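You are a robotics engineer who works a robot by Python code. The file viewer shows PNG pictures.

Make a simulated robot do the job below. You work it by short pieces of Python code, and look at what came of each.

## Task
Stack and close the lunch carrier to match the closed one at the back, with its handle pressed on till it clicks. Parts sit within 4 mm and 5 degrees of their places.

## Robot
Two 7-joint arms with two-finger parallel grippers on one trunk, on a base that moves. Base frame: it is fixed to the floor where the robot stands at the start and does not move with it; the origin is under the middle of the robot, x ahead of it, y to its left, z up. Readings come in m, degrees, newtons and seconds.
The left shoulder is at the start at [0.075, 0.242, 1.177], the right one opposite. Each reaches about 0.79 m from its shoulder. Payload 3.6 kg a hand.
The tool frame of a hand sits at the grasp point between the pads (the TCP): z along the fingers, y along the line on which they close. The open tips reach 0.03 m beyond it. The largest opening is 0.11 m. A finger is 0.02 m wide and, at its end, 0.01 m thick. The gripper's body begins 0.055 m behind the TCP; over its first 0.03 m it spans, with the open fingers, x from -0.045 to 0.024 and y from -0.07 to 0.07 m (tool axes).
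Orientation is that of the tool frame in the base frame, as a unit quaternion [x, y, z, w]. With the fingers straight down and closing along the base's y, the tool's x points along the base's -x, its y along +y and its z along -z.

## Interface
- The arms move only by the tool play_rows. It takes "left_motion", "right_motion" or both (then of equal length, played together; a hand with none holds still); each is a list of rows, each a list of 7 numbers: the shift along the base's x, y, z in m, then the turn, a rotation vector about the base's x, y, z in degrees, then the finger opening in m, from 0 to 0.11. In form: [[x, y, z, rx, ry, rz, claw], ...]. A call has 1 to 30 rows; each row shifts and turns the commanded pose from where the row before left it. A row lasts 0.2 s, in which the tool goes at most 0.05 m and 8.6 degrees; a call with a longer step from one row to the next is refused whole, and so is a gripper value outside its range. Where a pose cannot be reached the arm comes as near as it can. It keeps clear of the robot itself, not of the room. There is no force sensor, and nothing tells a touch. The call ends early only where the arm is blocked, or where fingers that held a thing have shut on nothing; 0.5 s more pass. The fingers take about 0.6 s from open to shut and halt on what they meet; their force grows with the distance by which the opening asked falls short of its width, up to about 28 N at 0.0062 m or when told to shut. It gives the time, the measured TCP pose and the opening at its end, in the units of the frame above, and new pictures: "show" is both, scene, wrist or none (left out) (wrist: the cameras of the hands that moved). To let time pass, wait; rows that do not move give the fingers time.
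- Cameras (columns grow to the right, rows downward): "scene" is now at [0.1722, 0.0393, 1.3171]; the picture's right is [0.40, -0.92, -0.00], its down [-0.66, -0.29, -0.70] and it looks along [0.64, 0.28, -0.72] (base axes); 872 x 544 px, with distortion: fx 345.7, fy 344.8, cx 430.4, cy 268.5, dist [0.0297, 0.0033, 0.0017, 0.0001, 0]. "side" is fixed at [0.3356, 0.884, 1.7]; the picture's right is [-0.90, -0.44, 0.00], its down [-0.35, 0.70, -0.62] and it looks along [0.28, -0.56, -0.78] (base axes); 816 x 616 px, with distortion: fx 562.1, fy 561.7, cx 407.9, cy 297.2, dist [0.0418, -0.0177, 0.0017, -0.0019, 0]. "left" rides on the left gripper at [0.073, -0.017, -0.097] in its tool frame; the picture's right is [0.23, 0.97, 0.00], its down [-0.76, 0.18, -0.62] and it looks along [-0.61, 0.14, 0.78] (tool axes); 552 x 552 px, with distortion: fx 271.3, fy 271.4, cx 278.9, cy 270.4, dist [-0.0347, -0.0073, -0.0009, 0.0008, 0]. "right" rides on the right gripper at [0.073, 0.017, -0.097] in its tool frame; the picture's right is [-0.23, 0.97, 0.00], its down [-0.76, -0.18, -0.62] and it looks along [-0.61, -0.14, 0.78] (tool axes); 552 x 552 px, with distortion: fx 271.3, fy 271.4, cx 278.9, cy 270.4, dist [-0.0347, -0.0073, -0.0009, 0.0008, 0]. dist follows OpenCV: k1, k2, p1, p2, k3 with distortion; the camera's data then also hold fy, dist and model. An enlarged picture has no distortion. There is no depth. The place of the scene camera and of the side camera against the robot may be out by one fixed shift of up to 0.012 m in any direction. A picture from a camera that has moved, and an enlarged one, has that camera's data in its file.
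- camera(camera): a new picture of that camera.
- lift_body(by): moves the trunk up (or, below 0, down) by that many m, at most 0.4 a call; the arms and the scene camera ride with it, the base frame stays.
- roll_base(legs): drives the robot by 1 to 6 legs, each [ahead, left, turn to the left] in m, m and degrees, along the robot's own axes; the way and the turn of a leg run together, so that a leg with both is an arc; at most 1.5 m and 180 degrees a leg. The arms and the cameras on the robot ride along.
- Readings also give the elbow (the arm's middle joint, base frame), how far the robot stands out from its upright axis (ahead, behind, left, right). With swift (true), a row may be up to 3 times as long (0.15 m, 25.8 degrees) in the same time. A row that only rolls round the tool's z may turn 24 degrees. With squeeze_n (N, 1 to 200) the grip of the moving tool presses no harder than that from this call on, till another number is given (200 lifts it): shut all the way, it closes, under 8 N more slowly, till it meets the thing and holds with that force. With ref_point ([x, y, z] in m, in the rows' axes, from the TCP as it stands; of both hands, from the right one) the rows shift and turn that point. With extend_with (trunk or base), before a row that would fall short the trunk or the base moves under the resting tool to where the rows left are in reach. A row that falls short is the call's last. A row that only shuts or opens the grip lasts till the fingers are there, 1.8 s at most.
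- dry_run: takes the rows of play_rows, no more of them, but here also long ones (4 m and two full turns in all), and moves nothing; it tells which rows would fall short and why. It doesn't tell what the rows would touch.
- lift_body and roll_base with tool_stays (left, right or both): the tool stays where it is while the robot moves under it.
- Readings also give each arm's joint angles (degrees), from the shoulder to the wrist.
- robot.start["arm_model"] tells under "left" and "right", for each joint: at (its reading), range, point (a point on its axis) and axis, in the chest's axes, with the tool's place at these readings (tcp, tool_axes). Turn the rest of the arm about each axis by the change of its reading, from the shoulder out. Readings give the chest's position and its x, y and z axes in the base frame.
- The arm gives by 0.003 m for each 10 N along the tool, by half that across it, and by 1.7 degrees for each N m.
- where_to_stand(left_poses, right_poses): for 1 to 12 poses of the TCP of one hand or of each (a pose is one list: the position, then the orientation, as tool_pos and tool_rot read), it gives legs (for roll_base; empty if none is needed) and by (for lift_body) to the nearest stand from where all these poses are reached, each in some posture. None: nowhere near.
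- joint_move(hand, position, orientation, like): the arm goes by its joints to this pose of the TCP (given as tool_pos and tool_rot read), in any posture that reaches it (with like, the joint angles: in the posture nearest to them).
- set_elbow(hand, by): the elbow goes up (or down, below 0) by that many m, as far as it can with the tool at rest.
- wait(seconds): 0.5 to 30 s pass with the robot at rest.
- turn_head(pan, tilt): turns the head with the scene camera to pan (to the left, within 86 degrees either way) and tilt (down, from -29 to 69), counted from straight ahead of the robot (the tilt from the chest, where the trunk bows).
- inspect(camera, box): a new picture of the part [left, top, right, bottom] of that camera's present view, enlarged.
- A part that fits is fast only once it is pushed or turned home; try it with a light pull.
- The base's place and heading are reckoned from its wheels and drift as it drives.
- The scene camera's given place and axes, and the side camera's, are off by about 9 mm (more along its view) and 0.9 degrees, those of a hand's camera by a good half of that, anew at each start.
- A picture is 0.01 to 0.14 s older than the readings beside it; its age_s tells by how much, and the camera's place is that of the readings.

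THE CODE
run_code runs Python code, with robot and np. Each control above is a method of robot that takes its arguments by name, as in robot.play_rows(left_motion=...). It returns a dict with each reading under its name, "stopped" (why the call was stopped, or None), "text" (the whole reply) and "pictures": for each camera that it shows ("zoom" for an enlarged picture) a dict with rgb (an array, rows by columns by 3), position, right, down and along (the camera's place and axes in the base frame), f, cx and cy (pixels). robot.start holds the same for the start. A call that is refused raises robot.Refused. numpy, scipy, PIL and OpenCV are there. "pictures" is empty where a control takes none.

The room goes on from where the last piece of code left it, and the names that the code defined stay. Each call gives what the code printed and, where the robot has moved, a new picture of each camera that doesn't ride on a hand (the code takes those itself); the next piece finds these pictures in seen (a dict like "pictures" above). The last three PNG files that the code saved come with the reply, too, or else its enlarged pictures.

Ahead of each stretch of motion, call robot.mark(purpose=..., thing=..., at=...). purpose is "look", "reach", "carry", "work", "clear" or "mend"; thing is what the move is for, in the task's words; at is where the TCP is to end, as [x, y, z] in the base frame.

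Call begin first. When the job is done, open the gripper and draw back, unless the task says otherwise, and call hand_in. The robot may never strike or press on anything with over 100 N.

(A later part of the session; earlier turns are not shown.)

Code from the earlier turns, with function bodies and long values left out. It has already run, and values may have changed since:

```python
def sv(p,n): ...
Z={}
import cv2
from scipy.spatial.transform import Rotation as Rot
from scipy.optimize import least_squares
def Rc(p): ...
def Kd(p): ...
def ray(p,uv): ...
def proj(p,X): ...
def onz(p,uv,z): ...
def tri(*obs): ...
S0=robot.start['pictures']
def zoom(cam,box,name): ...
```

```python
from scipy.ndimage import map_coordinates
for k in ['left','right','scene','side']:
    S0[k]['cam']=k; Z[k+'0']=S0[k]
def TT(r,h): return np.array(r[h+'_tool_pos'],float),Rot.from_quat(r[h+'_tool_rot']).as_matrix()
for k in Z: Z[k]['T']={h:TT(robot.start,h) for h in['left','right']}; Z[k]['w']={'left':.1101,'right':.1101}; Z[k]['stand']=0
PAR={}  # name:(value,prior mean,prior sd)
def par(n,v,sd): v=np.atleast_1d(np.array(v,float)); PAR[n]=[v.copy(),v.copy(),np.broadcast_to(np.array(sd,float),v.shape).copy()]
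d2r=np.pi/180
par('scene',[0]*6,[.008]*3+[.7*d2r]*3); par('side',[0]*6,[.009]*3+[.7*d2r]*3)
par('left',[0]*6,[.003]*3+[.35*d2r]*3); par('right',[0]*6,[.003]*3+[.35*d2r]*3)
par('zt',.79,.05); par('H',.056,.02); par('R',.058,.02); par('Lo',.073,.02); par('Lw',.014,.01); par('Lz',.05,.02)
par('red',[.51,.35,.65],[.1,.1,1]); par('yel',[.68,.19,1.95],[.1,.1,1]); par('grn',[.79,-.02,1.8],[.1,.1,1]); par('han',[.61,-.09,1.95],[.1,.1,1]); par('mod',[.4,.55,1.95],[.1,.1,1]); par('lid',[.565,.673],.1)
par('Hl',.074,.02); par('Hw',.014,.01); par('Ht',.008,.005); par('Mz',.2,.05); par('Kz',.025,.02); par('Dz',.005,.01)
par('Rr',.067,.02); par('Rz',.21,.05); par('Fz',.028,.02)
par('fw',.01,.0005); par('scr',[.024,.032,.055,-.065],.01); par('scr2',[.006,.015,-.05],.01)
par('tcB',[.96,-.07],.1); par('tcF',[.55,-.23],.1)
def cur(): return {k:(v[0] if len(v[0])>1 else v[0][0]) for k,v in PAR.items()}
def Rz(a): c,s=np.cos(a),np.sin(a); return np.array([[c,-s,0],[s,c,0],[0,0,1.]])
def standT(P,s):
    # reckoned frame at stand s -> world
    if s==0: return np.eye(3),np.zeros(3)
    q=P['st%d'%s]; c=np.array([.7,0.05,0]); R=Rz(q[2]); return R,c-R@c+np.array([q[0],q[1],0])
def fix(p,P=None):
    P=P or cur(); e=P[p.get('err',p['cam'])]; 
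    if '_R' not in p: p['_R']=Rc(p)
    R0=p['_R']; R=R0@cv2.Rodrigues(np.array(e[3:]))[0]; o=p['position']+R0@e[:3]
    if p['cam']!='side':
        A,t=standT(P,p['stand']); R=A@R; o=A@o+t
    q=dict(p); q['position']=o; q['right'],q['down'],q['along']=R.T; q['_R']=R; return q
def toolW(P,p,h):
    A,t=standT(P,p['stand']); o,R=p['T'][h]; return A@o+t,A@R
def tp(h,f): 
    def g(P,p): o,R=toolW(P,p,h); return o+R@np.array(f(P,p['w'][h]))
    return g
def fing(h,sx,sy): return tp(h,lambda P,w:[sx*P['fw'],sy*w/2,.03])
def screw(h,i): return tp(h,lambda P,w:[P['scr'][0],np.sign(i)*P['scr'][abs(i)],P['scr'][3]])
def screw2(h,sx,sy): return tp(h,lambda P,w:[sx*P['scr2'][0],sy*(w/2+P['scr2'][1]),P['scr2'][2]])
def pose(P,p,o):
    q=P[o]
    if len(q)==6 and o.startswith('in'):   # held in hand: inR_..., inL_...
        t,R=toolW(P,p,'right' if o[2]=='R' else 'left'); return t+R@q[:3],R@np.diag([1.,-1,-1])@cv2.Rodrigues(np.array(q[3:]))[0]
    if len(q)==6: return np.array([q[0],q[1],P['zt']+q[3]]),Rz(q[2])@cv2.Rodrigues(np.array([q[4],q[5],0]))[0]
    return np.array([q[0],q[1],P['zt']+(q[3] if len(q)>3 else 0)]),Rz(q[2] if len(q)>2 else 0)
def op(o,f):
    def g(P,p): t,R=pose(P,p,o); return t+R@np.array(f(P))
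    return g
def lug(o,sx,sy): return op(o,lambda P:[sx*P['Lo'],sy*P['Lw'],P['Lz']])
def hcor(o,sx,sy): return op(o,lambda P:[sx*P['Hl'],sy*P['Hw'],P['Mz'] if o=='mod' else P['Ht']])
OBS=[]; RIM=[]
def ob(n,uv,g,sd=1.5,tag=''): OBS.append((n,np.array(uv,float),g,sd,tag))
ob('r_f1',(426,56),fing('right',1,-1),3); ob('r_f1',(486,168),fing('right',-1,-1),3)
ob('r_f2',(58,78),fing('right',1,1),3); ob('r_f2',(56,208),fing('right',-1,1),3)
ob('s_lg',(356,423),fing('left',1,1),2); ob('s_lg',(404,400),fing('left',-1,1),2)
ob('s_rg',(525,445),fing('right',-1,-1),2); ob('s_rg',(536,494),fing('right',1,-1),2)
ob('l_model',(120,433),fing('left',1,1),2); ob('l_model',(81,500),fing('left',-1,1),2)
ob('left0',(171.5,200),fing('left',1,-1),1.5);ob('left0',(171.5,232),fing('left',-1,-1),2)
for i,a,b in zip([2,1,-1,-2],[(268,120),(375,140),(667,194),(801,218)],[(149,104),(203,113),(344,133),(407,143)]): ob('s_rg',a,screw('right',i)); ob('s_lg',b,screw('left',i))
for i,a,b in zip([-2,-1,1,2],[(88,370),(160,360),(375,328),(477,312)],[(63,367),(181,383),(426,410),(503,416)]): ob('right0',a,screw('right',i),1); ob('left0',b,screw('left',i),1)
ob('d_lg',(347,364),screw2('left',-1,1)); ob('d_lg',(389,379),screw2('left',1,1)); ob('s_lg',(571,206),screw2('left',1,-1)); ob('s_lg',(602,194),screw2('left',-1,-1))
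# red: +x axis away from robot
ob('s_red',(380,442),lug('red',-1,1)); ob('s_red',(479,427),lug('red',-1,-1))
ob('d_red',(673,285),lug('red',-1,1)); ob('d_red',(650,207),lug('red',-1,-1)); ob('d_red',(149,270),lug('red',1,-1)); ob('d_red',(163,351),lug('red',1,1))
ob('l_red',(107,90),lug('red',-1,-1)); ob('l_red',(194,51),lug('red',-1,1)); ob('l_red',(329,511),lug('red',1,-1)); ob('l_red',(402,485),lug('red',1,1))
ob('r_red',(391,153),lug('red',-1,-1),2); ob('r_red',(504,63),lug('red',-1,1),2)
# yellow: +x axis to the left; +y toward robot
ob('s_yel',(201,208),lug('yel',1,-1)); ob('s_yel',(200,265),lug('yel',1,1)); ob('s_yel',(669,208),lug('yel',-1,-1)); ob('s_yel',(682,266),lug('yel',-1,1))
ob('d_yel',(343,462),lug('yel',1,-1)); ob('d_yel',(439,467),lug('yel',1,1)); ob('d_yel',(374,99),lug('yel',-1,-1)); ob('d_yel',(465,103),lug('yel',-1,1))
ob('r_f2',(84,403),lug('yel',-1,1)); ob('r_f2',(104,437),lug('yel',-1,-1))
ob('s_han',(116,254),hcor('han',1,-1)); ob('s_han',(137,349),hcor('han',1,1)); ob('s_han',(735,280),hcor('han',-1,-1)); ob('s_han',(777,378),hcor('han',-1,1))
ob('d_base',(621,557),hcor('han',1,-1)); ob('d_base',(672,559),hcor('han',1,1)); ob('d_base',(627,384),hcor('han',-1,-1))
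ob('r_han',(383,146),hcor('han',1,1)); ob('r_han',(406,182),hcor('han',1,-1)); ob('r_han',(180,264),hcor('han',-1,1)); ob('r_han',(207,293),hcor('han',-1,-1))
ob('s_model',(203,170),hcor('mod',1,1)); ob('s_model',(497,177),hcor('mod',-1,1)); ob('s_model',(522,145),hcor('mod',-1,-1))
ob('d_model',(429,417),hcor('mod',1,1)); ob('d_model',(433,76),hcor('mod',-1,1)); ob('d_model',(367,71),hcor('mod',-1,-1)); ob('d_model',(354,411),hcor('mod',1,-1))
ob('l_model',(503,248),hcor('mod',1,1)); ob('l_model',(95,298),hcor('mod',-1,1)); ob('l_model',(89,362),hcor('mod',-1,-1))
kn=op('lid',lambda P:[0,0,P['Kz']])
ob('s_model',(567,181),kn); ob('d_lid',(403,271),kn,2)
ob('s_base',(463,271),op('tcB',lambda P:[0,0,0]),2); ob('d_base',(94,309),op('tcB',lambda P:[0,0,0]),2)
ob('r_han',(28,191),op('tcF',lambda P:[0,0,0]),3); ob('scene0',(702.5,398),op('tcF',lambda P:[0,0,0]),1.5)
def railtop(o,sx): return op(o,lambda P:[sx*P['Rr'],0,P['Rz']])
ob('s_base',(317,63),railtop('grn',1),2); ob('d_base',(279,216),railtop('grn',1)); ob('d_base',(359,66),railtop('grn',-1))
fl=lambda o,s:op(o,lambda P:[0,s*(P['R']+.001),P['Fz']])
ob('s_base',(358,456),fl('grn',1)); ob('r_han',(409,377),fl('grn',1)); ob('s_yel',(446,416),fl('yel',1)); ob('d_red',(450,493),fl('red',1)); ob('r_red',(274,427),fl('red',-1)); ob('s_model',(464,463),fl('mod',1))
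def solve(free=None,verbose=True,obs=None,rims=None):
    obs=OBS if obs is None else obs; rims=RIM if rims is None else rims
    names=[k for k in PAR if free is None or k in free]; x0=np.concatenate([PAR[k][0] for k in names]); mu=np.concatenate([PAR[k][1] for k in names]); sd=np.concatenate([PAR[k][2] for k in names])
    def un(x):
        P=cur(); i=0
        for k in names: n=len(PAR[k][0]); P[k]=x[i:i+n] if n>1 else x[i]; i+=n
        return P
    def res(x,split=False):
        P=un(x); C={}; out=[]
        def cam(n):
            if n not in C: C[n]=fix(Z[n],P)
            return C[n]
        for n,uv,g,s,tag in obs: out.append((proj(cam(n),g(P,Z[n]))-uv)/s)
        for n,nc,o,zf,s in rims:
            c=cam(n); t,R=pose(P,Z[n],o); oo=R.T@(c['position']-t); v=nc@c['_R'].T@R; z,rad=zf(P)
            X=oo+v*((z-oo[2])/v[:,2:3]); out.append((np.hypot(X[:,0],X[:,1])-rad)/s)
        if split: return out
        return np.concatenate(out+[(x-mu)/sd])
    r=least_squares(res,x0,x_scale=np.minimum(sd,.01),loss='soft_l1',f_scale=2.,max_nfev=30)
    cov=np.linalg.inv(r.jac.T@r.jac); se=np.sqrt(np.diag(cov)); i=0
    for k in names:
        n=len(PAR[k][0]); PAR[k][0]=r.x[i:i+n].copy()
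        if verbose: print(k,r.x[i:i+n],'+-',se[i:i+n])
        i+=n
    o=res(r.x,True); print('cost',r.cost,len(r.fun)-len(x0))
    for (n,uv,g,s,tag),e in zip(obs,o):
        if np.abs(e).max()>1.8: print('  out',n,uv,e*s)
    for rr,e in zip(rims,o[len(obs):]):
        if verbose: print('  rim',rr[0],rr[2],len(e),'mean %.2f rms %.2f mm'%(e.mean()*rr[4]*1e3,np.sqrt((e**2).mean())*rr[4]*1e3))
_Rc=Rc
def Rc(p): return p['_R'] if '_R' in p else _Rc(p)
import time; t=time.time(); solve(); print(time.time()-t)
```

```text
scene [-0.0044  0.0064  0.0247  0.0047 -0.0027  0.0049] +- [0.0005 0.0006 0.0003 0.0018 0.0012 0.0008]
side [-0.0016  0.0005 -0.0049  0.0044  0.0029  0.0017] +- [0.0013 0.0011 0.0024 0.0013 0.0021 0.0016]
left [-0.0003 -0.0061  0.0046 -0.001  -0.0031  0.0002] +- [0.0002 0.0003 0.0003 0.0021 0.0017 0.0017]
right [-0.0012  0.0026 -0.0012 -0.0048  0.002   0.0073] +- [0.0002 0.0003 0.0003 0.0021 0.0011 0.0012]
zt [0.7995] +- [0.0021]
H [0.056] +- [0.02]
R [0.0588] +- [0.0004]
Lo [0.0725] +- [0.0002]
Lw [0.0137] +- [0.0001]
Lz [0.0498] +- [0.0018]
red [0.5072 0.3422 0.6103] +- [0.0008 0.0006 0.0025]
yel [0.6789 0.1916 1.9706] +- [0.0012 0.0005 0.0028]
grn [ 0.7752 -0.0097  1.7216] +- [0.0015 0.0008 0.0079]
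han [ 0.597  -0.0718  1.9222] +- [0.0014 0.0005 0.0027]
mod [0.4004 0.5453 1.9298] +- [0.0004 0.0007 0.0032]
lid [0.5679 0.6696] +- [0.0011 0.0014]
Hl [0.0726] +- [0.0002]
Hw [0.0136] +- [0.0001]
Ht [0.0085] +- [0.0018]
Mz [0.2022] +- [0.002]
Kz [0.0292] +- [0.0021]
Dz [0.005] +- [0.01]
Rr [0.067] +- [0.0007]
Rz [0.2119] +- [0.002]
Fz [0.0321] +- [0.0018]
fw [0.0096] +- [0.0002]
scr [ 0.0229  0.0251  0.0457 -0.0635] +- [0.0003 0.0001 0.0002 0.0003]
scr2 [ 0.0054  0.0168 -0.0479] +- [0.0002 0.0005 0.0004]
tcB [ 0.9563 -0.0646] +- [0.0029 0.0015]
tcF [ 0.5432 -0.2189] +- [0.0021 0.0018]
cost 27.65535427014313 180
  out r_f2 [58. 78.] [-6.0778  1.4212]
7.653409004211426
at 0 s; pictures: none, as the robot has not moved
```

```python
def rimpts(n,o,zf,angs=None,wmm=3.5,show=False,thr=3):
    p=Z[n]; P=cur(); c=fix(p); t,R=pose(P,p,o); z,rad=zf(P); im=p['rgb'].astype(float)
    blue=im[...,2]-im[...,0]
    pts=[]
    for a in (np.arange(0,360,7.5) if angs is None else angs)*d2r:
        X=t+R@[rad*np.cos(a),rad*np.sin(a),z]; X2=t+R@[rad*np.cos(a+.01),rad*np.sin(a+.01),z]
        u=proj(c,X); tg=proj(c,X2)-u; nr=np.array([-tg[1],tg[0]])/np.linalg.norm(tg)
        ppm=c['f']/((X-c['position'])@c['along'])*1e-3
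        s=np.arange(-wmm*ppm,wmm*ppm,.25); q=u+s[:,None]*nr
        if q.min()<1 or q[:,0].max()>im.shape[1]-2 or q[:,1].max()>im.shape[0]-2: continue
        col=np.stack([map_coordinates(im[...,k],[q[:,1],q[:,0]],order=1) for k in range(3)],1)
        m=(col[:,2]-col[:,0]>thr)&(col[:,2]-col[:,1]>thr)&(col.sum(1)<400)
        if m.sum()<.8*ppm*4 or m[0] or m[-1]: continue
        idx=np.where(m)[0]
        if idx[-1]-idx[0]+1>m.sum()*1.3: continue
        pts.append(u+nr*(s[idx[0]]+s[idx[-1]])/2)
    return np.array(pts)
def addrim(n,o,zf=None,sd=.0007,**kw):
    zf=zf or (lambda P:(P['H'],P['R'])); pts=rimpts(n,o,zf,**kw)
    RIM[:]=[r for r in RIM if not(r[0]==n and r[2]==o)]
    if len(pts)<4: print('few',n,o); return pts
    K,d=Kd(Z[n]); nc=cv2.undistortPoints(pts.reshape(-1,1,2),K,d).reshape(-1,2); RIM.append((n,np.c_[nc,np.ones(len(nc))],o,zf,sd)); Z[n].setdefault('rp',{})[o]=pts; return pts
par('MLz',.175,.02); par('RL',.059,.01)
for it in range(2):
    for n,o in [('s_red','red'),('d_red','red'),('l_red','red'),('r_red','red'),('s_yel','yel'),('d_yel','yel'),('s_base','grn'),('d_base','grn'),('r_han','grn')]: addrim(n,o,wmm=4.5)
    addrim('d_lid','lid',lambda P:(P['Dz'],P['RL'])); addrim('s_model','lid',lambda P:(P['Dz'],P['RL']))
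    for n in ['s_model','d_model','l_model']: addrim(n,'mod',lambda P:(P['MLz'],P['RL']),wmm=6)
    solve(verbose=it==1)
P=cur()
for uv in [(0,372),(300,379),(702.5,398),(93,201),(608,215)]: print(uv,onz(fix(Z['scene0']),uv,P['zt']))
for uv in [(556,614),(541,330),(243,614),(353,171)]: print(uv,onz(fix(Z['side0']),uv,P['zt']))
F=lambda n:fix(Z[n])
print('tofu',tri((F('s_yel'),(352,230)),(F('d_yel'),(334,268))),tri((F('s_yel'),(443,167)),(F('d_yel'),(252,280))),tri((F('s_yel'),(329,184)),(F('d_yel'),(275,368))))
print('egg',tri((F('s_red'),(332,328)),(F('d_red'),(464,388)),(F('l_red'),(343,216))),tri((F('s_red'),(516,251)),(F('d_red'),(350,233)),(F('l_red'),(208,343))))
print('grip',tri((F('s_han'),(354,194)),(F('r_han'),(341,238)),(F('d_base'),(657,448))),tri((F('s_han'),(677,207)),(F('r_han'),(238,293))))
print('mgrip',tri((F('s_model'),(384,81)),(F('l_model'),(247,375))))
print('post',tri((F('s_han'),(234,306)),(F('r_han'),(357,187))),tri((F('s_han'),(648,324)),(F('r_han'),(226,263))))
```

```text
few s_model lid
cost 55.625136064840525 591
  out r_f2 [58. 78.] [-6.168   1.4088]
few s_model lid
scene [-0.0053  0.0068  0.0246  0.0058 -0.0005  0.0046] +- [0.0004 0.0004 0.0003 0.0011 0.0009 0.0007]
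side [-0.0013 -0.0005 -0.0076  0.0034  0.0019  0.0031] +- [0.0009 0.0008 0.0016 0.0009 0.0012 0.0012]
left [-0.0004 -0.0063  0.0046 -0.0025 -0.002  -0.0004] +- [0.0002 0.0003 0.0003 0.0013 0.0012 0.0013]
right [-0.0012  0.0023 -0.0014 -0.0069  0.0018  0.0076] +- [0.0002 0.0003 0.0003 0.0014 0.0009 0.0007]
zt [0.7992] +- [0.0018]
H [0.0608] +- [0.0016]
R [0.0586] +- [0.0001]
Lo [0.0726] +- [0.0002]
Lw [0.0137] +- [0.0001]
Lz [0.0497] +- [0.0017]
red [0.5078 0.3424 0.6112] +- [0.0005 0.0004 0.0022]
yel [0.68   0.1916 1.9711] +- [0.0008 0.0004 0.0027]
grn [ 0.7765 -0.0108  1.7178] +- [0.001  0.0004 0.0068]
han [ 0.5979 -0.0725  1.9219] +- [0.001  0.0004 0.0026]
mod [0.4007 0.5458 1.9301] +- [0.0003 0.0005 0.0031]
lid [0.5694 0.6705] +- [0.0007 0.001 ]
Hl [0.0727] +- [0.0002]
Hw [0.0136] +- [0.0001]
Ht [0.0084] +- [0.0017]
Mz [0.202] +- [0.0017]
Kz [0.028] +- [0.002]
Dz [0.007] +- [0.0021]
Rr [0.0673] +- [0.0007]
Rz [0.2119] +- [0.0018]
Fz [0.0317] +- [0.0017]
fw [0.0097] +- [0.0002]
scr [ 0.023   0.0252  0.0458 -0.0635] +- [0.0003 0.0001 0.0002 0.0003]
scr2 [ 0.0054  0.0163 -0.0478] +- [0.0002 0.0005 0.0004]
tcB [ 0.9581 -0.0657] +- [0.0023 0.0014]
tcF [ 0.5439 -0.2197] +- [0.002  0.0017]
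MLz [0.1726] +- [0.0017]
RL [0.0599] +- [0.0001]
cost 58.46216247226005 645
  out r_f2 [58. 78.] [-6.1128  1.4266]
  rim s_red red 48 mean 0.13 rms 0.23 mm
  rim d_red red 48 mean 0.05 rms 0.10 mm
  rim l_red red 48 mean 0.05 rms 0.12 mm
  rim r_red red 23 mean 0.08 rms 0.19 mm
  rim s_yel yel 48 mean -0.02 rms 0.20 mm
  rim d_yel yel 48 mean -0.04 rms 0.15 mm
  rim s_base grn 35 mean -0.17 rms 0.28 mm
  rim d_base grn 41 mean -0.16 rms 0.29 mm
  rim r_han grn 15 mean 0.06 rms 0.17 mm
  rim d_lid lid 48 mean -0.02 rms 0.03 mm
  rim s_model mod 21 mean 0.15 rms 0.62 mm
  rim d_model mod 19 mean -0.10 rms 0.19 mm
  rim l_model mod 23 mean 0.00 rms 0.16 mm
(0, 372) [0.1764 0.7542 0.7992]
(300, 379) [0.3349 0.3336 0.7992]
(702.5, 398) [ 0.5437 -0.2198  0.7992]
(93, 201) [0.5228 1.091  0.7992]
(608, 215) [ 0.9581 -0.069   0.7992]
(556, 614) [0.2147 0.6593 0.7992]
(541, 330) [0.3832 0.1974 0.7992]
(243, 614) [0.6109 0.8532 0.7992]
(353, 171) [ 0.9577 -0.0644  0.7992]
tofu (array([0.6861, 0.213 , 0.853 ]), [0.0133, 0.0133]) (array([0.7248, 0.2046, 0.8384]), [0.0001, 0.0001]) (array([0.701 , 0.2346, 0.8404]), [0.0007, 0.0007])
egg (array([0.4822, 0.3597, 0.8322]), [0.0, 0.0007, 0.0007]) (array([0.533 , 0.3245, 0.8311]), [0.0004, 0.0003, 0.0006])
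grip (array([ 0.5858, -0.0409,  0.8528]), [0.0003, 0.0003, 0.0004]) (array([ 0.6034, -0.1042,  0.8598]), [0.0006, 0.0006])
mgrip (array([0.4131, 0.515 , 1.0449]), [0.0002, 0.0002])
post (array([ 0.5846, -0.0282,  0.8038]), [0.0003, 0.0003]) (array([ 0.6204, -0.1194,  0.8011]), [0.0007, 0.0007])
at 0 s; pictures: none, as the robot has not moved
```

```python
TA=20.66*d2r; ea=np.array([np.cos(TA),np.sin(TA),0]); eb=np.array([-np.sin(TA),np.cos(TA),0])
def Rdown(phi):  # tool y along heading phi (deg)
    return Rz((phi-90)*d2r)@np.diag([-1.,1,-1])
def qd(phi): return list(Rot.from_matrix(Rdown(phi)).as_quat())
for z in [.6,.75,.85,1.0,1.09]:
    r=robot.where_to_stand(left_poses=[[1.0,.242,z]+qd(30)]); print(z,r['text'])
g=[.7765,-.0108]
poses=[[g[0]-.058,g[1]-.0086,1.06]+qd(8.4),[g[0]-.058,g[1]-.0086,.92]+qd(8.4),g+[1.09]+qd(8.4),g+[1.0]+qd(8.4),[.626,.169,.87]+qd(23),[.541,.294,.87]+qd(125),[.598,-.0725,.86]+qd(20)]
print(robot.where_to_stand(left_poses=poses)['text']); print(robot.where_to_stand(right_poses=poses)['text'])
lp=[[.5694,.6705,.84]+qd(110)]
print(robot.where_to_stand(left_poses=lp)['text'])
print(robot.where_to_stand(left_poses=poses+lp)['text']); print(robot.where_to_stand(right_poses=poses+lp)['text']); print(robot.where_to_stand(right_poses=poses,left_poses=lp)['text'])
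sc=F('side0')
for uv,z in [((568,490),.07),((585,530),.07),((577,470),.2),((597,395),.2),((757,490),.2),((650,530),.2),((740,525),.07)]:
    X=onz(sc,uv,z); print(uv,X,np.hypot(*X[:2]),X@ea)
print('shelf corner',tri((F('scene0'),(568,463)),(F('right0'),(252,152))))
zoom('side',[540,340,816,560],'d_rob');
print('switch',tri((F('scene0'),(464,39)),(F('side0'),(301,139))))
```

```text
0.6 legs: [[0.75, -0.45, 0.0], [0.0, 0.0, 15.0]]
by: -0.2
0.75 legs: [[0.675, -0.45, 0.0]]
by: -0.2
0.85 legs: [[0.75, -0.45, 0.0]]
by: -0.1
1.0 legs: [[0.75, -0.45, 0.0]]
by: 0.0
1.09 legs: [[0.75, -0.45, 0.0]]
by: 0.0
legs: [[0.225, -0.225, 0.0]]
by: 0.0
legs: [[0.225, 0.075, 0.0], [0.0, 0.0, 15.0]]
by: 0.0
legs: [[0.15, 0.15, 0.0]]
by: 0.0
legs: [[0.225, 0.075, 0.0], [0.0, 0.0, -30.0]]
by: 0.1
legs: [[0.15, 0.225, 0.0], [0.0, 0.0, 90.0]]
by: 0.1
legs: [[0.15, 0.15, 0.0], [0.0, 0.0, 15.0]]
by: -0.1
(568, 490) [0.1777 0.1545 0.07  ] 0.23543166903519727 0.2207443077878457
(585, 530) [0.1048 0.2417 0.07  ] 0.2634248693776853 0.18335976738581616
(577, 470) [0.1833 0.1484 0.2   ] 0.23587772686459557 0.22390989026822788
(597, 395) [ 0.1919 -0.104   0.2   ] 0.2182420594325148 0.14283271134906098
(757, 490) [-0.2576 -0.0126  0.2   ] 0.2579249542657495 -0.24548279009716029
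(650, 530) [-0.0248  0.2187  0.2   ] 0.22013336724177082 0.054009350070547565
(740, 525) [-0.2755  0.0351  0.07  ] 0.2777782308672122 -0.24543699745665667
shelf corner (array([ 0.544 , -0.1423,  0.3824]), [0.0021, 0.0021])
switch (array([0.8335, 0.2697, 1.1491]), [0.0003, 0.0003])
at 0 s; pictures: scene, side, d_rob.png
```

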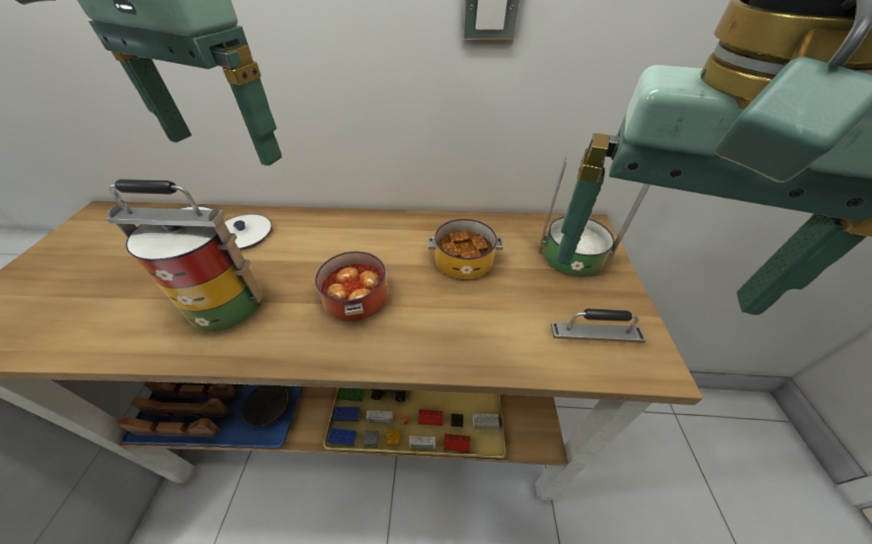

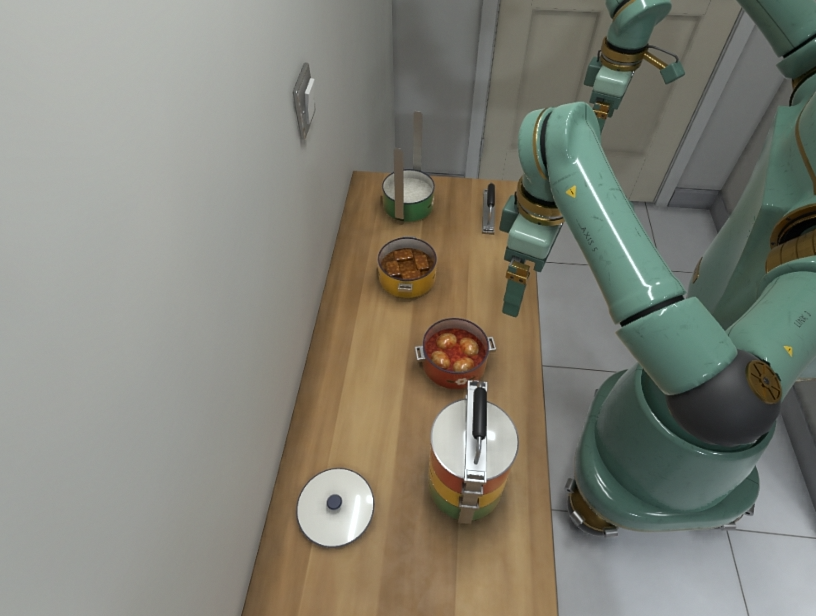

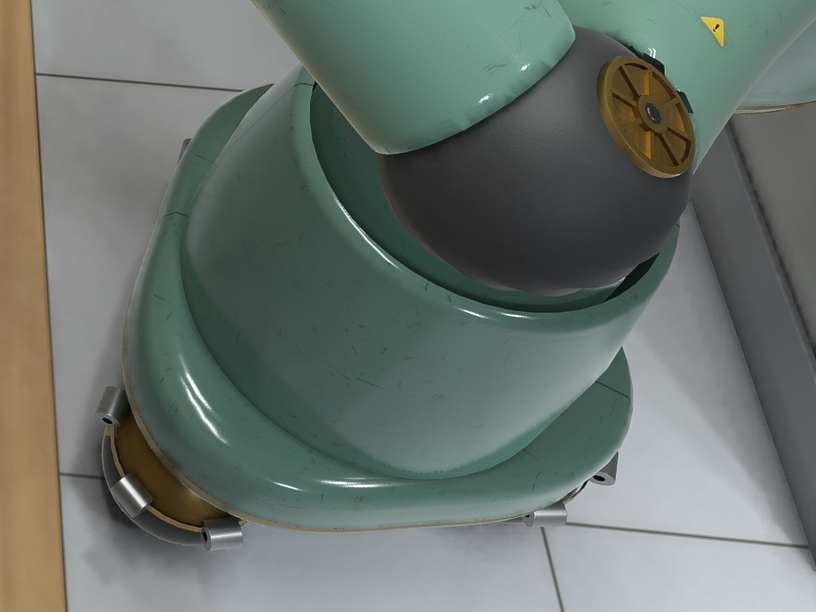

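```python
for uv in [(688,292),(700,262),(730,215),(760,165),(777,108),(640,365)]:
    v=ray(sc,uv); o=sc['position']
    print(uv,[o+v*(y-o[1])/v[1] for y in (.07,0,-.07)])
AM=robot.start['arm_model']
def fk(h,q):
    m=AM[h]; R=np.eye(3); t=np.zeros(3); pts=[]; ax=[]
    for i in range(7):
        p=np.array(m['point'][i]); a=np.array(m['axis'][i]); a=a/np.linalg.norm(a)
        pts.append(R@p+t); ax.append(R@a)
        Ri=cv2.Rodrigues(a*(q[i]-m['at'][i])*d2r)[0]; t=R@(p-Ri@p)+t; R=R@Ri
    return R@np.array(m['tcp'])+t,R@np.array(m['tool_axes']).T,np.array(pts),np.array(ax)
CH=np.array(robot.start['chest axes']).T; CP=np.array(robot.start['chest position'])
def chest(x,y,hd,dz=0): R=Rz(hd*d2r); return np.array([x,y,dz])+R@CP,R@CH
def ik(h,ch,pos,Rt,q0,ez=None,lim=True):
    cp,cr=ch; p=cr.T@(np.array(pos)-cp); Rr=cr.T@Rt; rg=np.array(AM[h]['range']); q0=np.array(q0,float)
    def f(q):
        t,R,pts,_=fk(h,q); r=[(t-p)*1000,cv2.Rodrigues(R@Rr.T)[0].ravel()*300,(q-q0)*.003]
        if ez is not None: r.append([((cr@pts[3]+cp)[2]-ez)*30])
        return np.concatenate(r)
    r=least_squares(f,np.clip(q0,rg[:,0]+.1,rg[:,1]-.1),bounds=(rg[:,0],rg[:,1]) if lim else (-np.inf,np.inf),max_nfev=60)
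    t,R,pts,_=fk(h,r.x); return r.x,np.linalg.norm(r.fun[:6]),pts@cr.T+cp
qL=robot.start['left_joint angles']; qR=robot.start['right_joint angles']
tg=[('yel',[.626,.169,.87],23),('yelup',[.626,.169,1.06],15),('gtop',[.7185,-.019,1.06],8.4),('glow',[.7185,-.019,.92],8.4),('red125',[.541,.294,.87],125),('red-55',[.474,.39,.87],-55),('lid',[.5694,.6705,.84],90),('lidg',g+[1.06],8.4),('han',[.598,-.0725,.86],20),('htop',g+[1.09],8.4)]
for st in [(.12,.02,-25),(.16,-.08,-10)]:
    print(st,'a0',np.array([st[0],st[1],0])@ea)
    ch=chest(*st)
    for n,p,ph in tg:
        q,e,pts=ik('left',ch,p,Rdown(ph),qL); print(n,q.round(0),round(e,1),'elbow',pts[3].round(3),'sw',np.linalg.norm(pts[5]-pts[1]).round(3))
```

```text
(688, 292) [array([0.1627, 0.07  , 0.8974]), array([ 0.1479, -0.    ,  0.8282]), array([ 0.1332, -0.07  ,  0.759 ])]
(700, 262) [array([0.1718, 0.07  , 0.9751]), array([ 0.1578, -0.    ,  0.9126]), array([ 0.1439, -0.07  ,  0.8501])]
(730, 215) [array([0.17  , 0.07  , 1.0865]), array([0.1559, 0.    , 1.0335]), array([ 0.1418, -0.07  ,  0.9805])]
(760, 165) [array([0.1707, 0.07  , 1.184 ]), array([0.1567, 0.    , 1.1393]), array([ 0.1427, -0.07  ,  1.0946])]
(777, 108) [array([0.1898, 0.07  , 1.2712]), array([0.1774, 0.    , 1.234 ]), array([ 0.165 , -0.07  ,  1.1968])]
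(640, 365) [array([0.1679, 0.07  , 0.6395]), array([0.1536, 0.    , 0.5483]), array([ 0.1393, -0.07  ,  0.457 ])]
(0.12, 0.02, -25) a0 0.1193393028722082
yel [  37.   67.  -40.  119.  104. -112.   36.] 0.0 elbow [0.487 0.423 1.062] sw 0.357
yelup [  79.   72.  -52.  121.  149. -140.   52.] 0.0 elbow [0.519 0.42  1.153] sw 0.346
gtop [  90.   33.  -62.   83.  138. -146.   47.] 0.0 elbow [0.602 0.226 1.148] sw 0.49
glow [  76.   34.  -67.   83.  111. -120.   28.] 0.0 elbow [0.588 0.238 1.083] sw 0.488
red125 [  86.  103. -106.  134.   94.  -80.  117.] 0.0 elbow [0.383 0.506 1.178] sw 0.29
red-55 [ 119.  139. -124.  135.   99. -106.  -85.] 0.0 elbow [0.205 0.494 1.084] sw 0.284
lid [ 164.  125. -117.   54.   84. -116.    0.] 0.0 elbow [0.356 0.475 1.028] sw 0.561
lidg [  92.   29.  -60.   65.  129. -144.   32.] 0.0 elbow [0.603 0.201 1.156] sw 0.538
han [  75.   30.  -82.   99.  104. -108.   57.] 0.0 elbow [0.583 0.216 1.065] sw 0.434
htop [  97.   28.  -63.   63.  135. -147.   34.] 0.0 elbow [0.604 0.198 1.178] sw 0.543
(0.16, -0.08, -10) a0 0.12148475640983607
yel [  40.   60.  -40.  116.  105. -119.   26.] 0.0 elbow [0.43  0.381 1.039] sw 0.369
yelup [  79.   65.  -51.  118.  151. -146.   44.] 0.0 elbow [0.471 0.388 1.142] sw 0.358
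gtop [  92.   28.  -66.   87.  138. -143.   40.] 0.0 elbow [0.58  0.216 1.153] sw 0.477
glow [  76.   29.  -68.   87.  112. -123.   24.] 0.0 elbow [0.563 0.222 1.075] sw 0.476
red125 [  88.   96. -104.  126.   99.  -82.  101.] 0.0 elbow [0.326 0.454 1.17 ] sw 0.326
red-55 [ 127.  126. -128.  124.  103. -106.  -98.] 0.0 elbow [0.188 0.43  1.082] sw 0.336
lid [  67.   72. -111.   11.  164.  -83.  -33.] 14.5 elbow [0.424 0.41  1.102] sw 0.603
lidg [  92.   22.  -61.   69.  131. -145.   28.] 0.0 elbow [0.586 0.184 1.152] sw 0.529
han [  71.   27.  -80.  106.  103. -115.   54.] 0.0 elbow [0.552 0.213 1.044] sw 0.408
htop [  97.   22.  -64.   66.  136. -147.   29.] 0.0 elbow [0.587 0.183 1.178] sw 0.534
at 0 s; pictures: none, as the robot has not moved
```

```python
def oncyl(p,uv,c,r):
    v=ray(p,uv); o=p['position']; d=o[:2]-c[:2]; A=v[:2]@v[:2]; B=2*d@v[:2]; C=d@d-r*r; t=(-B+np.sqrt(B*B-4*A*C))/(2*A); return o+v*t
print('sauce',oncyl(F('d_red'),(400,151),P['red'],.0577),oncyl(F('d_yel'),(400,180),P['yel'],.0577))
def modclear(pts):
    m=P['mod']; M=[]
    for s in np.linspace(-1,1,9):
        M.append([m[0]+np.cos(m[2])*s*.05,m[1]+np.sin(m[2])*s*.05,1.057]); M.append([m[0]+np.cos(m[2])*s*.073,m[1]+np.sin(m[2])*s*.073,1.012])
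    for a in np.linspace(0,6.28,16): M.append([m[0]+.06*np.cos(a),m[1]+.06*np.sin(a),.975])
    M=np.array(M); L=np.r_[np.linspace(pts[1],pts[3],20),np.linspace(pts[3],pts[5],20)]
    return np.linalg.norm(M[:,None]-L[None],axis=2).min()
def stxy(a,b): return (a*ea+b*eb)[:2]
for a0,b0,hd in [(.14,.09,7),(.14,.12,8)]:
    st=(*stxy(a0,b0),hd); ch=chest(*st); print(st)
    for n,p,ph in tg:
        if n in('lidg','htop'): continue
        h='left' if n=='lid' else 'right'
        for ez in ([1.1,1.2] if n=='lid' else [1.2]):
            q,e,pts=ik(h,ch,p,Rdown(ph),qL if h=='left' else qR,ez); print(n,q.round(0),round(e,1),'elbow',pts[3].round(3),'sw',np.linalg.norm(pts[5]-pts[1]).round(3),modclear(pts).round(3))
for a0,b0,hd in [(.14,-.22,14),(.14,-.27,20),(.14,-.15,7)]:
    st=(*stxy(a0,b0),hd); ch=chest(*st); print(st)
    for n,p,ph in tg[-3:]:
        h='left' if n=='lidg' else 'right'
        q,e,pts=ik(h,ch,p,Rdown(ph),qL if h=='left' else qR,1.22); print(n,q.round(0),round(e,1),'elbow',pts[3].round(3),'sw',np.linalg.norm(pts[5]-pts[1]).round(3))
```

```text
sauce [0.5321 0.2901 0.829 ] [0.707  0.1406 0.8295]
(np.float64(0.09924272796739878), np.float64(0.13360718897420484), 7)
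yel [ 106.    4. -125.   75.  -90.   69.  -62.] 0.0 elbow [ 0.514 -0.058  1.2  ] sw 0.513 0.37
yelup [ 103.   12.  -82.   77. -132.  124.  -75.] 0.0 elbow [ 0.516 -0.094  1.2  ] sw 0.505 0.435
gtop [ 103.   31.  -83.   70. -133.  124.  -96.] 0.0 elbow [ 0.499 -0.201  1.2  ] sw 0.526 0.623
glow [ 106.   29. -117.   70.  -99.   83.  -78.] 0.0 elbow [ 0.502 -0.189  1.2  ] sw 0.525 0.584
red125 [ 107.  -16. -126.   68.  -85.   69. -152.] 0.0 elbow [0.48  0.048 1.2  ] sw 0.53 0.222
red-55 [  80.  -23.  -90.   59. -141.  103.   23.] 18.1 elbow [0.444 0.082 1.085] sw 0.55 0.128
lid [ 74.  58. -77.  67. 108. -92.  29.] 0.0 elbow [0.289 0.65  1.1  ] sw 0.534 0.067
lid [ 111.   48. -147.   67.  138.  -60.   12.] 0.0 elbow [0.337 0.629 1.197] sw 0.534 0.102
han [ 109.   46. -128.  104. -109.   69.  -66.] 0.0 elbow [ 0.459 -0.278  1.2  ] sw 0.415 0.577
(np.float64(0.0886580771305871), np.float64(0.16167790621945494), 8)
yel [ 106.   10. -125.   78.  -93.   70.  -63.] 0.0 elbow [ 0.509 -0.056  1.2  ] sw 0.503 0.37
yelup [ 103.   18.  -82.   81. -131.  124.  -77.] 0.0 elbow [ 0.509 -0.091  1.2  ] sw 0.495 0.435
gtop [ 103.   35.  -83.   69. -133.  124. -100.] 0.0 elbow [ 0.487 -0.185  1.2  ] sw 0.529 0.614
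glow [ 107.   33. -118.   69.  -98.   83.  -82.] 0.0 elbow [ 0.491 -0.174  1.2  ] sw 0.528 0.584
red125 [ 106.   -9. -124.   75.  -91.   69. -150.] 0.0 elbow [0.488 0.046 1.2  ] sw 0.512 0.222
red-55 [  96.  -23. -112.   61. -107.   84.   32.] 0.2 elbow [0.45  0.116 1.15 ] sw 0.547 0.111
lid [ 76.  54. -80.  68. 108. -92.  33.] 0.0 elbow [0.289 0.67  1.1  ] sw 0.531 0.08
lid [ 110.   44. -145.   68.  137.  -60.   17.] 0.0 elbow [0.334 0.648 1.197] sw 0.531 0.108
han [ 110.   51. -130.  103. -108.   69.  -72.] 0.0 elbow [ 0.441 -0.264  1.2  ] sw 0.42 0.577
(np.float64(0.20861745328111952), np.float64(-0.15645688922671291), 14)
lidg [ 107.   -1.  -89.   50.  135. -118.   -5.] 0.0 elbow [0.531 0.139 1.219] sw 0.568
han [ 110.    5. -126.  104. -104.   63.  -19.] 0.0 elbow [ 0.643 -0.303  1.218] sw 0.415
htop [ 106.   -4.  -80.   45. -137.  128.  -80.] 0.0 elbow [ 0.625 -0.25   1.221] sw 0.576
(np.float64(0.22625853800913903), np.float64(-0.20324141796879644), 20)
lidg [ 107.   -2.  -89.   49.  135. -117.  -10.] 0.0 elbow [0.518 0.116 1.22 ] sw 0.57
han [ 110.    4. -126.  104. -103.   63.  -12.] 0.0 elbow [ 0.67  -0.295  1.22 ] sw 0.417
htop [ 106.   -1.  -80.   50. -136.  128.  -73.] 0.0 elbow [ 0.659 -0.268  1.22 ] sw 0.569
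(np.float64(0.18391993466189227), np.float64(-0.09095854898779598), 7)
lidg [ 107.   -2.  -90.   45.  135. -117.   -2.] 0.0 elbow [0.54  0.153 1.22 ] sw 0.577
han [ 110.    8. -127.  104. -103.   63.  -30.] 0.0 elbow [ 0.598 -0.307  1.22 ] sw 0.417
htop [ 106.   -8.  -78.   36. -140.  128.  -92.] 0.0 elbow [ 0.579 -0.214  1.221] sw 0.588
at 0 s; pictures: none, as the robot has not moved
```

```python
robot.mark(purpose='reach',thing='yellow tier of the lunch carrier',at=[0.626,0.169,0.872])
r=robot.roll_base(legs=[[0.113,0.135,8]]); print(r['text'])
r=robot.turn_head(pan=-12,tilt=33); print(r['text']); LAST=r; STAND=1
```

```text
time_s: 2.3
left_tool_pos: [0.4568, 0.5708, 1.1571]
left_tool_rot: [-0.068, 0.998, -0.002, 0.0]
left_width: 0.1101
left_joint angles: [128.3, 71.3, -92.9, 108.4, 163.9, -143.2, 96.4]
left_elbow: [0.2155, 0.6881, 1.2378]
right_tool_pos: [0.5133, 0.1675, 1.1339]
right_tool_rot: [-0.067, 0.998, 0.001, -0.001]
right_width: 0.1101
right_joint angles: [131.0, 17.8, -99.7, 102.1, -91.8, 102.4, -131.6]
right_elbow: [0.4781, -0.1191, 1.3373]
trunk travel left (down, up): [-0.293, 0.47]
robot x, y, heading: [0.0991, 0.1401, 7.8]
stands out: [0.47, 0.282, 0.595, 0.366]
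chest position: [0.1577, 0.1491, 1.179]
chest axes: [[0.9789, 0.1331, -0.1548], [-0.1348, 0.9909, -0.0005], [0.1533, 0.0214, 0.9879]]
head pan, tilt: [23.5, 45.6]
time_s: 3.7
left_tool_pos: [0.4568, 0.5696, 1.1572]
left_tool_rot: [-0.068, 0.998, -0.001, 0.001]
left_width: 0.1101
left_joint angles: [128.3, 71.3, -92.9, 108.4, 163.9, -143.2, 96.4]
left_elbow: [0.2155, 0.6881, 1.2378]
right_tool_pos: [0.5121, 0.1672, 1.1338]
right_tool_rot: [-0.067, 0.998, 0.001, -0.001]
right_width: 0.1101
right_joint angles: [131.0, 17.8, -99.7, 102.1, -91.8, 102.4, -131.6]
right_elbow: [0.4781, -0.1191, 1.3373]
trunk travel left (down, up): [-0.293, 0.47]
robot x, y, heading: [0.099, 0.1399, 7.8]
stands out: [0.47, 0.282, 0.594, 0.367]
chest position: [0.1569, 0.149, 1.1802]
chest axes: [[0.979, 0.133, -0.1545], [-0.1346, 0.9909, -0.0002], [0.1531, 0.021, 0.988]]
head pan, tilt: [-12.0, 33.1]
at 4 s; pictures: scene, side
```

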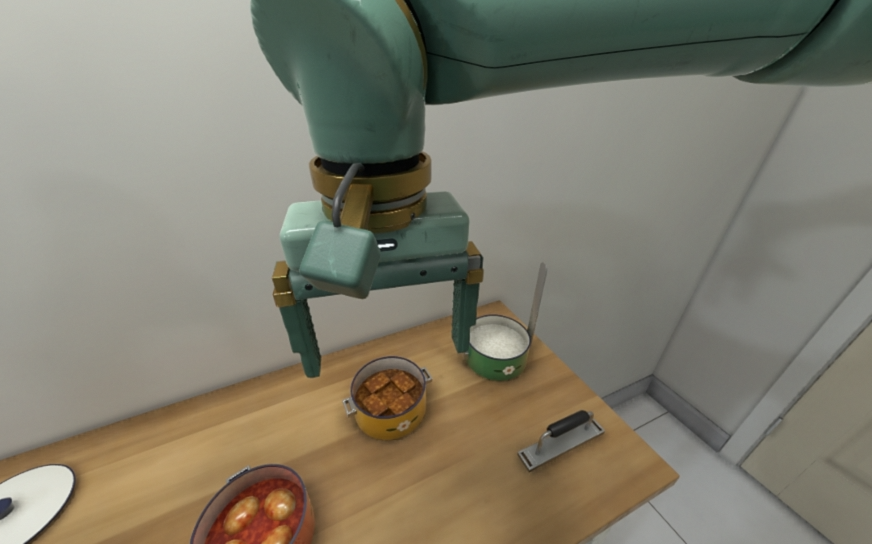

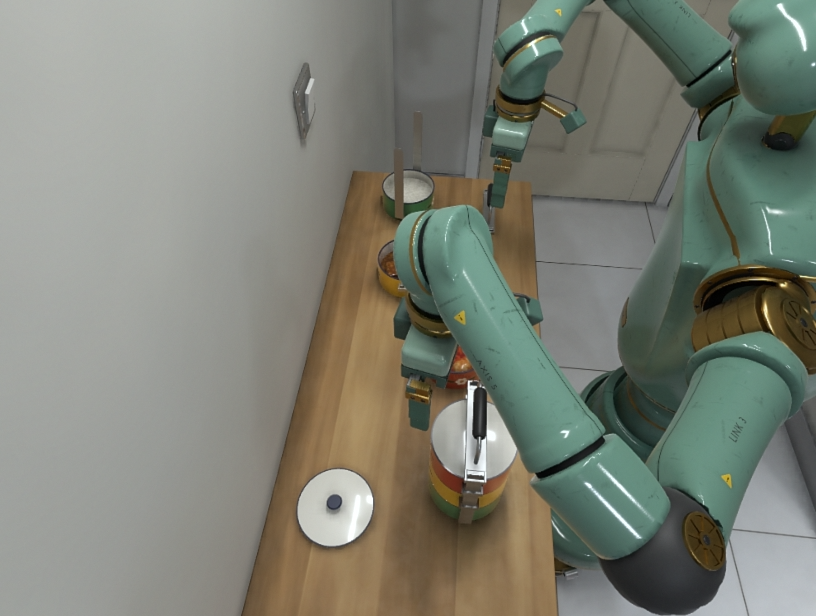

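```python
from PIL import ImageDraw
par('st1',[0,0,0],[.01,.01,.02]); par('scene1',PAR['scene'][0],[.005]*3+[.3*d2r]*3); SERR='scene1'
def tagp(p,cam,name):
    p['cam']=cam; p['T']={h:TT(LAST,h) for h in['left','right']}; p['w']={h:LAST[h+'_width'] for h in['left','right']}; p['stand']=STAND
    if cam=='scene': p['err']=SERR
    Z[name]=p; return p
def shot(cam,name,save=True):
    r=robot.camera(camera=cam); p=tagp(r['pictures'][cam],cam,name)
    if save: sv(p,name+'.png')
    return p
def zoom(cam,box,name,save=True):
    r=robot.inspect(camera=cam,box=[int(round(b)) for b in box]); p=tagp(r['pictures']['zoom'],cam,name)
    if save: sv(p,name+'.png')
    return p
def zat(cam,X,name,m=12,save=True):
    p=shot(cam,'_t',False); uv=proj(fix(p),np.atleast_2d(X)); h,w=p['rgb'].shape[:2]
    lo=np.maximum(uv.min(0)-m,0); hi=np.minimum(uv.max(0)+m,[w,h]); return zoom(cam,[*lo,*hi],name,save)
def box3(c,r,z0,z1): return np.array([[c[0]+r*np.cos(a),c[1]+r*np.sin(a),z] for a in np.linspace(0,6.28,13) for z in(z0,z1)])
def pred(n,**gs):
    P=cur(); c=fix(Z[n]); print(n,{k:tuple(float(x) for x in proj(c,g(P,Z[n])).round(1)) for k,g in gs.items()})
def four(f,o): return {'%s%+d%+d'%(o,a,b):f(o,a,b) for a in(1,-1) for b in(1,-1)}
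for h in['left','right']:
    p=shot(h,h+'1',h=='right'); 
    for q in (Z[h+'0'],p):
        o,R=q['T'][h]; print(h,R.T@(q['position']-o),R.T@q['along'],R.T@q['right'])
zoom('scene',[270,230,560,445],'s1_a'); 
zat('right',box3(P['yel'],.075,.8,.86),'r1_yel')
pred('s1_a',**four(lug,'yel'),rr=railtop('grn',-1),**{'s%d'%i:screw('right',i) for i in(2,1,-1,-2)}); pred('r1_yel',**four(lug,'yel'))
```

```text
left [ 0.0707 -0.0173 -0.0963] [-0.607   0.1418  0.7819] [ 0.2271  0.9738 -0.0002]
left [ 0.071  -0.0178 -0.0976] [-0.6039  0.1434  0.7841] [ 0.2282  0.9737 -0.0021]
right [ 0.0727  0.0168 -0.0977] [-0.6059 -0.1393  0.7832] [-0.2243  0.9746 -0.0002]
right [ 0.0745  0.0179 -0.0976] [-0.6069 -0.1422  0.782 ] [-0.2262  0.974   0.0014]
s1_a {'yel+1+1': (258.4, 474.0), 'yel+1-1': (246.1, 438.6), 'yel-1+1': (475.0, 382.4), 'yel-1-1': (456.5, 353.5), 'rr': (760.8, 87.9), 's2': (159.4, 152.9), 's1': (248.6, 142.1), 's-1': (453.9, 117.3), 's-2': (533.4, 107.7)}
r1_yel {'yel+1+1': (449.2, 193.9), 'yel+1-1': (477.3, 257.9), 'yel-1+1': (72.9, 369.1), 'yel-1-1': (110.4, 421.9)}
at 4 s; pictures: right1.png, s1_a.png, r1_yel.png
```

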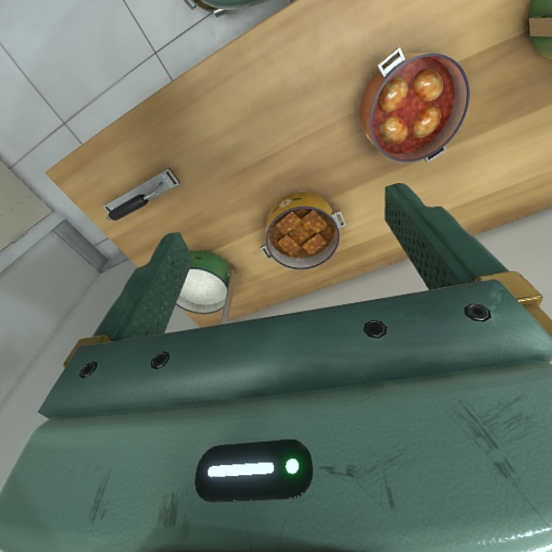

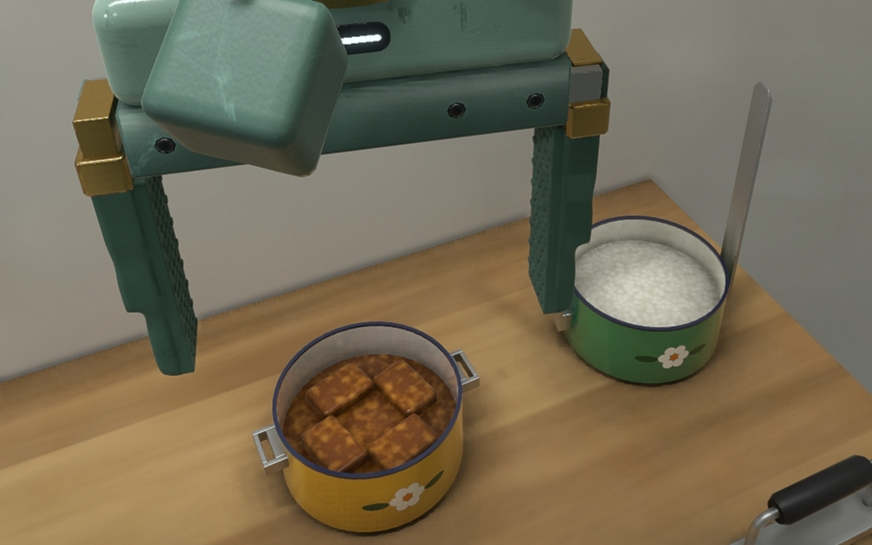

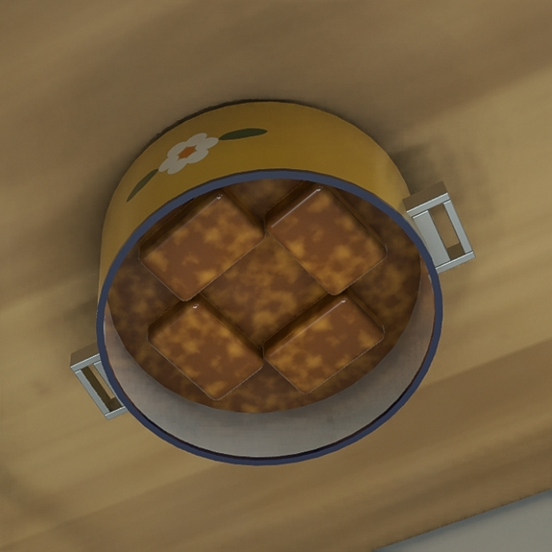

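```python
for s in '01':
    a,b=Z['left'+s],Z['right'+s]
    print(s,Rc(b).T@(a['position']-b['position']),np.linalg.norm(a['position']-b['position']),Rot.from_matrix(Rc(b).T@Rc(a)).as_rotvec()/d2r,a['position'][2],b['position'][2],a['along'][2],b['along'][2],np.linalg.norm(a['T']['left'][0]-a['T']['right'][0]))
r=robot.camera(camera='right'); print(r['text'],r.keys(),r['pictures']['right']['position'],Z['right1']['position'])
zat('right',box3(P['red'],.075,.8,.86),'r1_red',6); zoom('right',[35,130,250,345],'r1_han'); zoom('side',[375,95,535,215],'d1_a')
pred('r1_red',**four(lug,'red')); pred('r1_han',**four(hcor,'han')); pred('d1_a',a=screw2('right',1,1),b=screw2('right',-1,1))
```

```text
0 [ 0.3638 -0.0509 -0.0694] 0.3737986222553529 [ -0.1105  16.3144 -20.4992] 1.2537 1.2309 -0.7819 -0.7832 0.4080187373148444
1 [ 0.3616 -0.0497 -0.0688] 0.3714615188683748 [ -0.0108  16.3758 -20.6876] 1.2547 1.2316 -0.7833 -0.7834 0.40685551489441557
taken dict_keys(['stopped', 'text', 'taken', 'pictures']) [0.4361 0.1748 1.2316] [0.4361 0.1748 1.2316]
r1_red {'red+1+1': (370.7, 448.8), 'red+1-1': (303.4, 494.9), 'red-1+1': (214.6, 88.8), 'red-1-1': (137.6, 158.4)}
r1_han {'han+1+1': (353.1, 114.7), 'han+1-1': (380.5, 152.1), 'han-1+1': (188.9, 206.7), 'han-1-1': (219.4, 238.0)}
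d1_a {'a': (665.7, 380.7), 'b': (628.3, 373.0)}
at 4 s; pictures: r1_red.png, r1_han.png, d1_a.png
```

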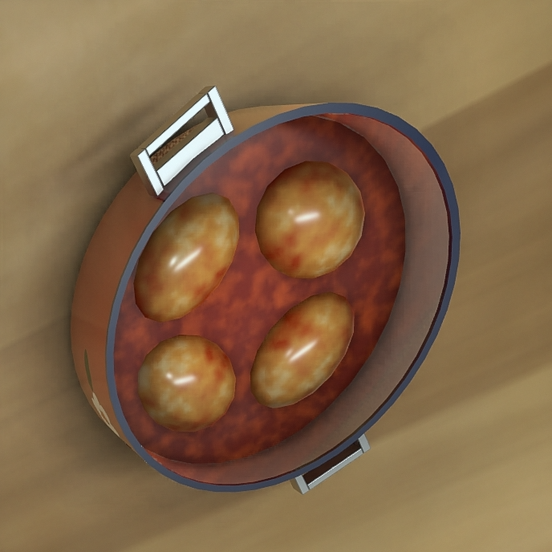

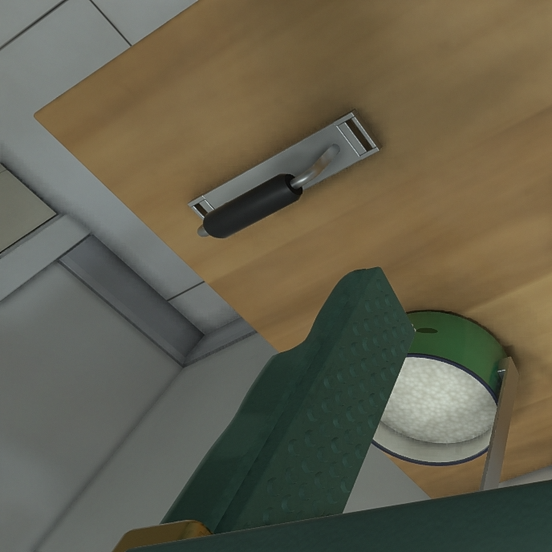

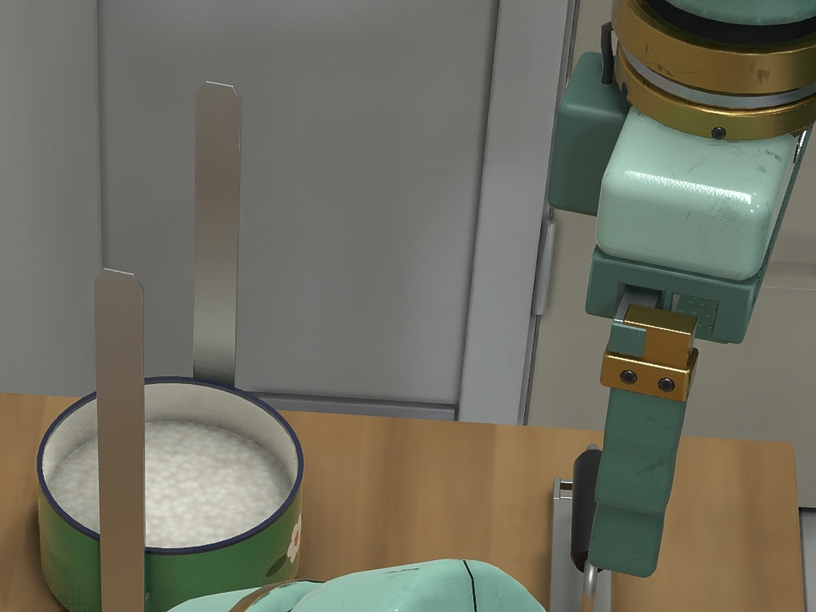

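```python
def nomM(h):
    s=1 if h=='right' else -1
    M=np.array([[-.2262*s,.974,0],[-.762,-.177*s,-.622],[-.606,-.141*s,.783]]).T; U,_,Vt=np.linalg.svd(M); return np.array([.073,.017*s,-.097]),U@Vt
NM={h:nomM(h) for h in['left','right']}
REST={}
def mkrest(k,T,cams,hands=('left','right')):
    REST[k]=dict(T)
    for h in hands:
        o,R=T[h]; c=cams[h]; R2=_Rc(c)@NM[h][1].T; Rm=Rot.from_matrix([R,R2]).mean().as_matrix(); o2=c['position']-Rm@NM[h][0]
        REST[k][h]=((o+o2)/2,Rm); par('n%s%d'%(h,k),[0]*6,[.0005]*3+[.08*d2r]*3)
    par('nscene%d'%k,[0]*6,[.0007]*3+[.1*d2r]*3)
for n in Z: Z[n]['rest']=Z[n]['stand']
for k in(0,1): mkrest(k,Z['left%d'%k]['T'],{h:Z[h+str(k)] for h in['left','right']})
RK=1
def toolW(P,p,h):
    A,t=standT(P,p['stand']); o,R=REST[p['rest']][h]; e=P.get('n%s%d'%(h,p['rest']))
    if e is not None: o=o+e[:3]; R=cv2.Rodrigues(np.array(e[3:]))[0]@R
    return A@o+t,A@R
def fix(p,P=None):
    P=P or cur(); cam=p['cam']; e=P[p.get('err',cam)]
    if cam in NM:
        t,Rt=toolW(P,p,cam); R0=Rt@NM[cam][1]; o0=t+Rt@NM[cam][0]
    else:
        if '_R' not in p: p['_R']=_Rc(p)
        R0=p['_R']; o0=p['position']
        if cam=='scene':
            e=e+P['nscene%d'%p['rest']]; A,t=standT(P,p['stand']); R0=A@R0; o0=A@o0+t
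    R=R0@cv2.Rodrigues(np.array(e[3:]))[0]; o=o0+R0@e[:3]
    q=dict(p); q['position']=o; q['right'],q['down'],q['along']=R.T; q['_R']=R; return q
_tagp=tagp
def tagp(p,cam,name): p=_tagp(p,cam,name); p['rest']=RK; return p
def newrest(r,hands=('right',)):
    global RK,LAST
    LAST=r; RK+=1; mkrest(RK,{h:TT(r,h) for h in['left','right']},{h:shot(h,h+str(RK),False) for h in hands},hands)
def obl(n,f,o,d,sd=1.5):
    for k,uv in d.items(): ob(n,uv,f(o,1 if k[0]=='+' else -1,1 if k[1]=='+' else -1),sd)
obl('s1_a',lug,'yel',{'++':(264,467),'+-':(253,433),'-+':(480,378),'--':(462,350)})
ob('s1_a',(763,84),railtop('grn',-1)); ob('s1_a',(165,145),screw('right',2)); ob('s1_a',(456,110),screw('right',-1)); ob('s1_a',(535,100),screw('right',-2))
ob('s1_a',(407,497),fl('yel',1)); ob('s1_a',(674,357),fl('grn',1)); ob('s1_a',(652,178),op('tcB',lambda P:[0,0,0]),2)
obl('r1_yel',lug,'yel',{'++':(448,194),'+-':(475,257),'-+':(70,368),'--':(108,421)}); ob('r1_yel',(187,152),fl('yel',1))
obl('r1_red',lug,'red',{'++':(370,447),'+-':(303,493),'-+':(215,86),'--':(137,156)})
obl('r1_han',hcor,'han',{'++':(352,114),'+-':(379,151),'-+':(188,206)}); ob('r1_han',(33,116),op('tcF',lambda P:[0,0,0]),2)
ob('d1_a',(666,384),screw2('right',1,1)); ob('d1_a',(629,377),screw2('right',-1,1)); ob('d1_a',(119.5,270),railtop('grn',1)); ob('d1_a',(219.5,83),railtop('grn',-1))
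solve(['st1','scene1','nright1','nscene1'],False)
for n,o in [('s1_a','yel'),('s1_a','grn'),('r1_yel','yel'),('r1_red','red'),('r1_han','grn'),('d1_a','grn')]: addrim(n,o)
t=time.time(); solve(); print(time.time()-t)
```

```text
Traceback (most recent call last):
  File "code17", line 13, in <module>
    for n in Z: Z[n]['rest']=Z[n]['stand']
                             ~~~~^^^^^^^^^
KeyError: 'stand'
at 4 s; pictures: none, as the robot has not moved
```

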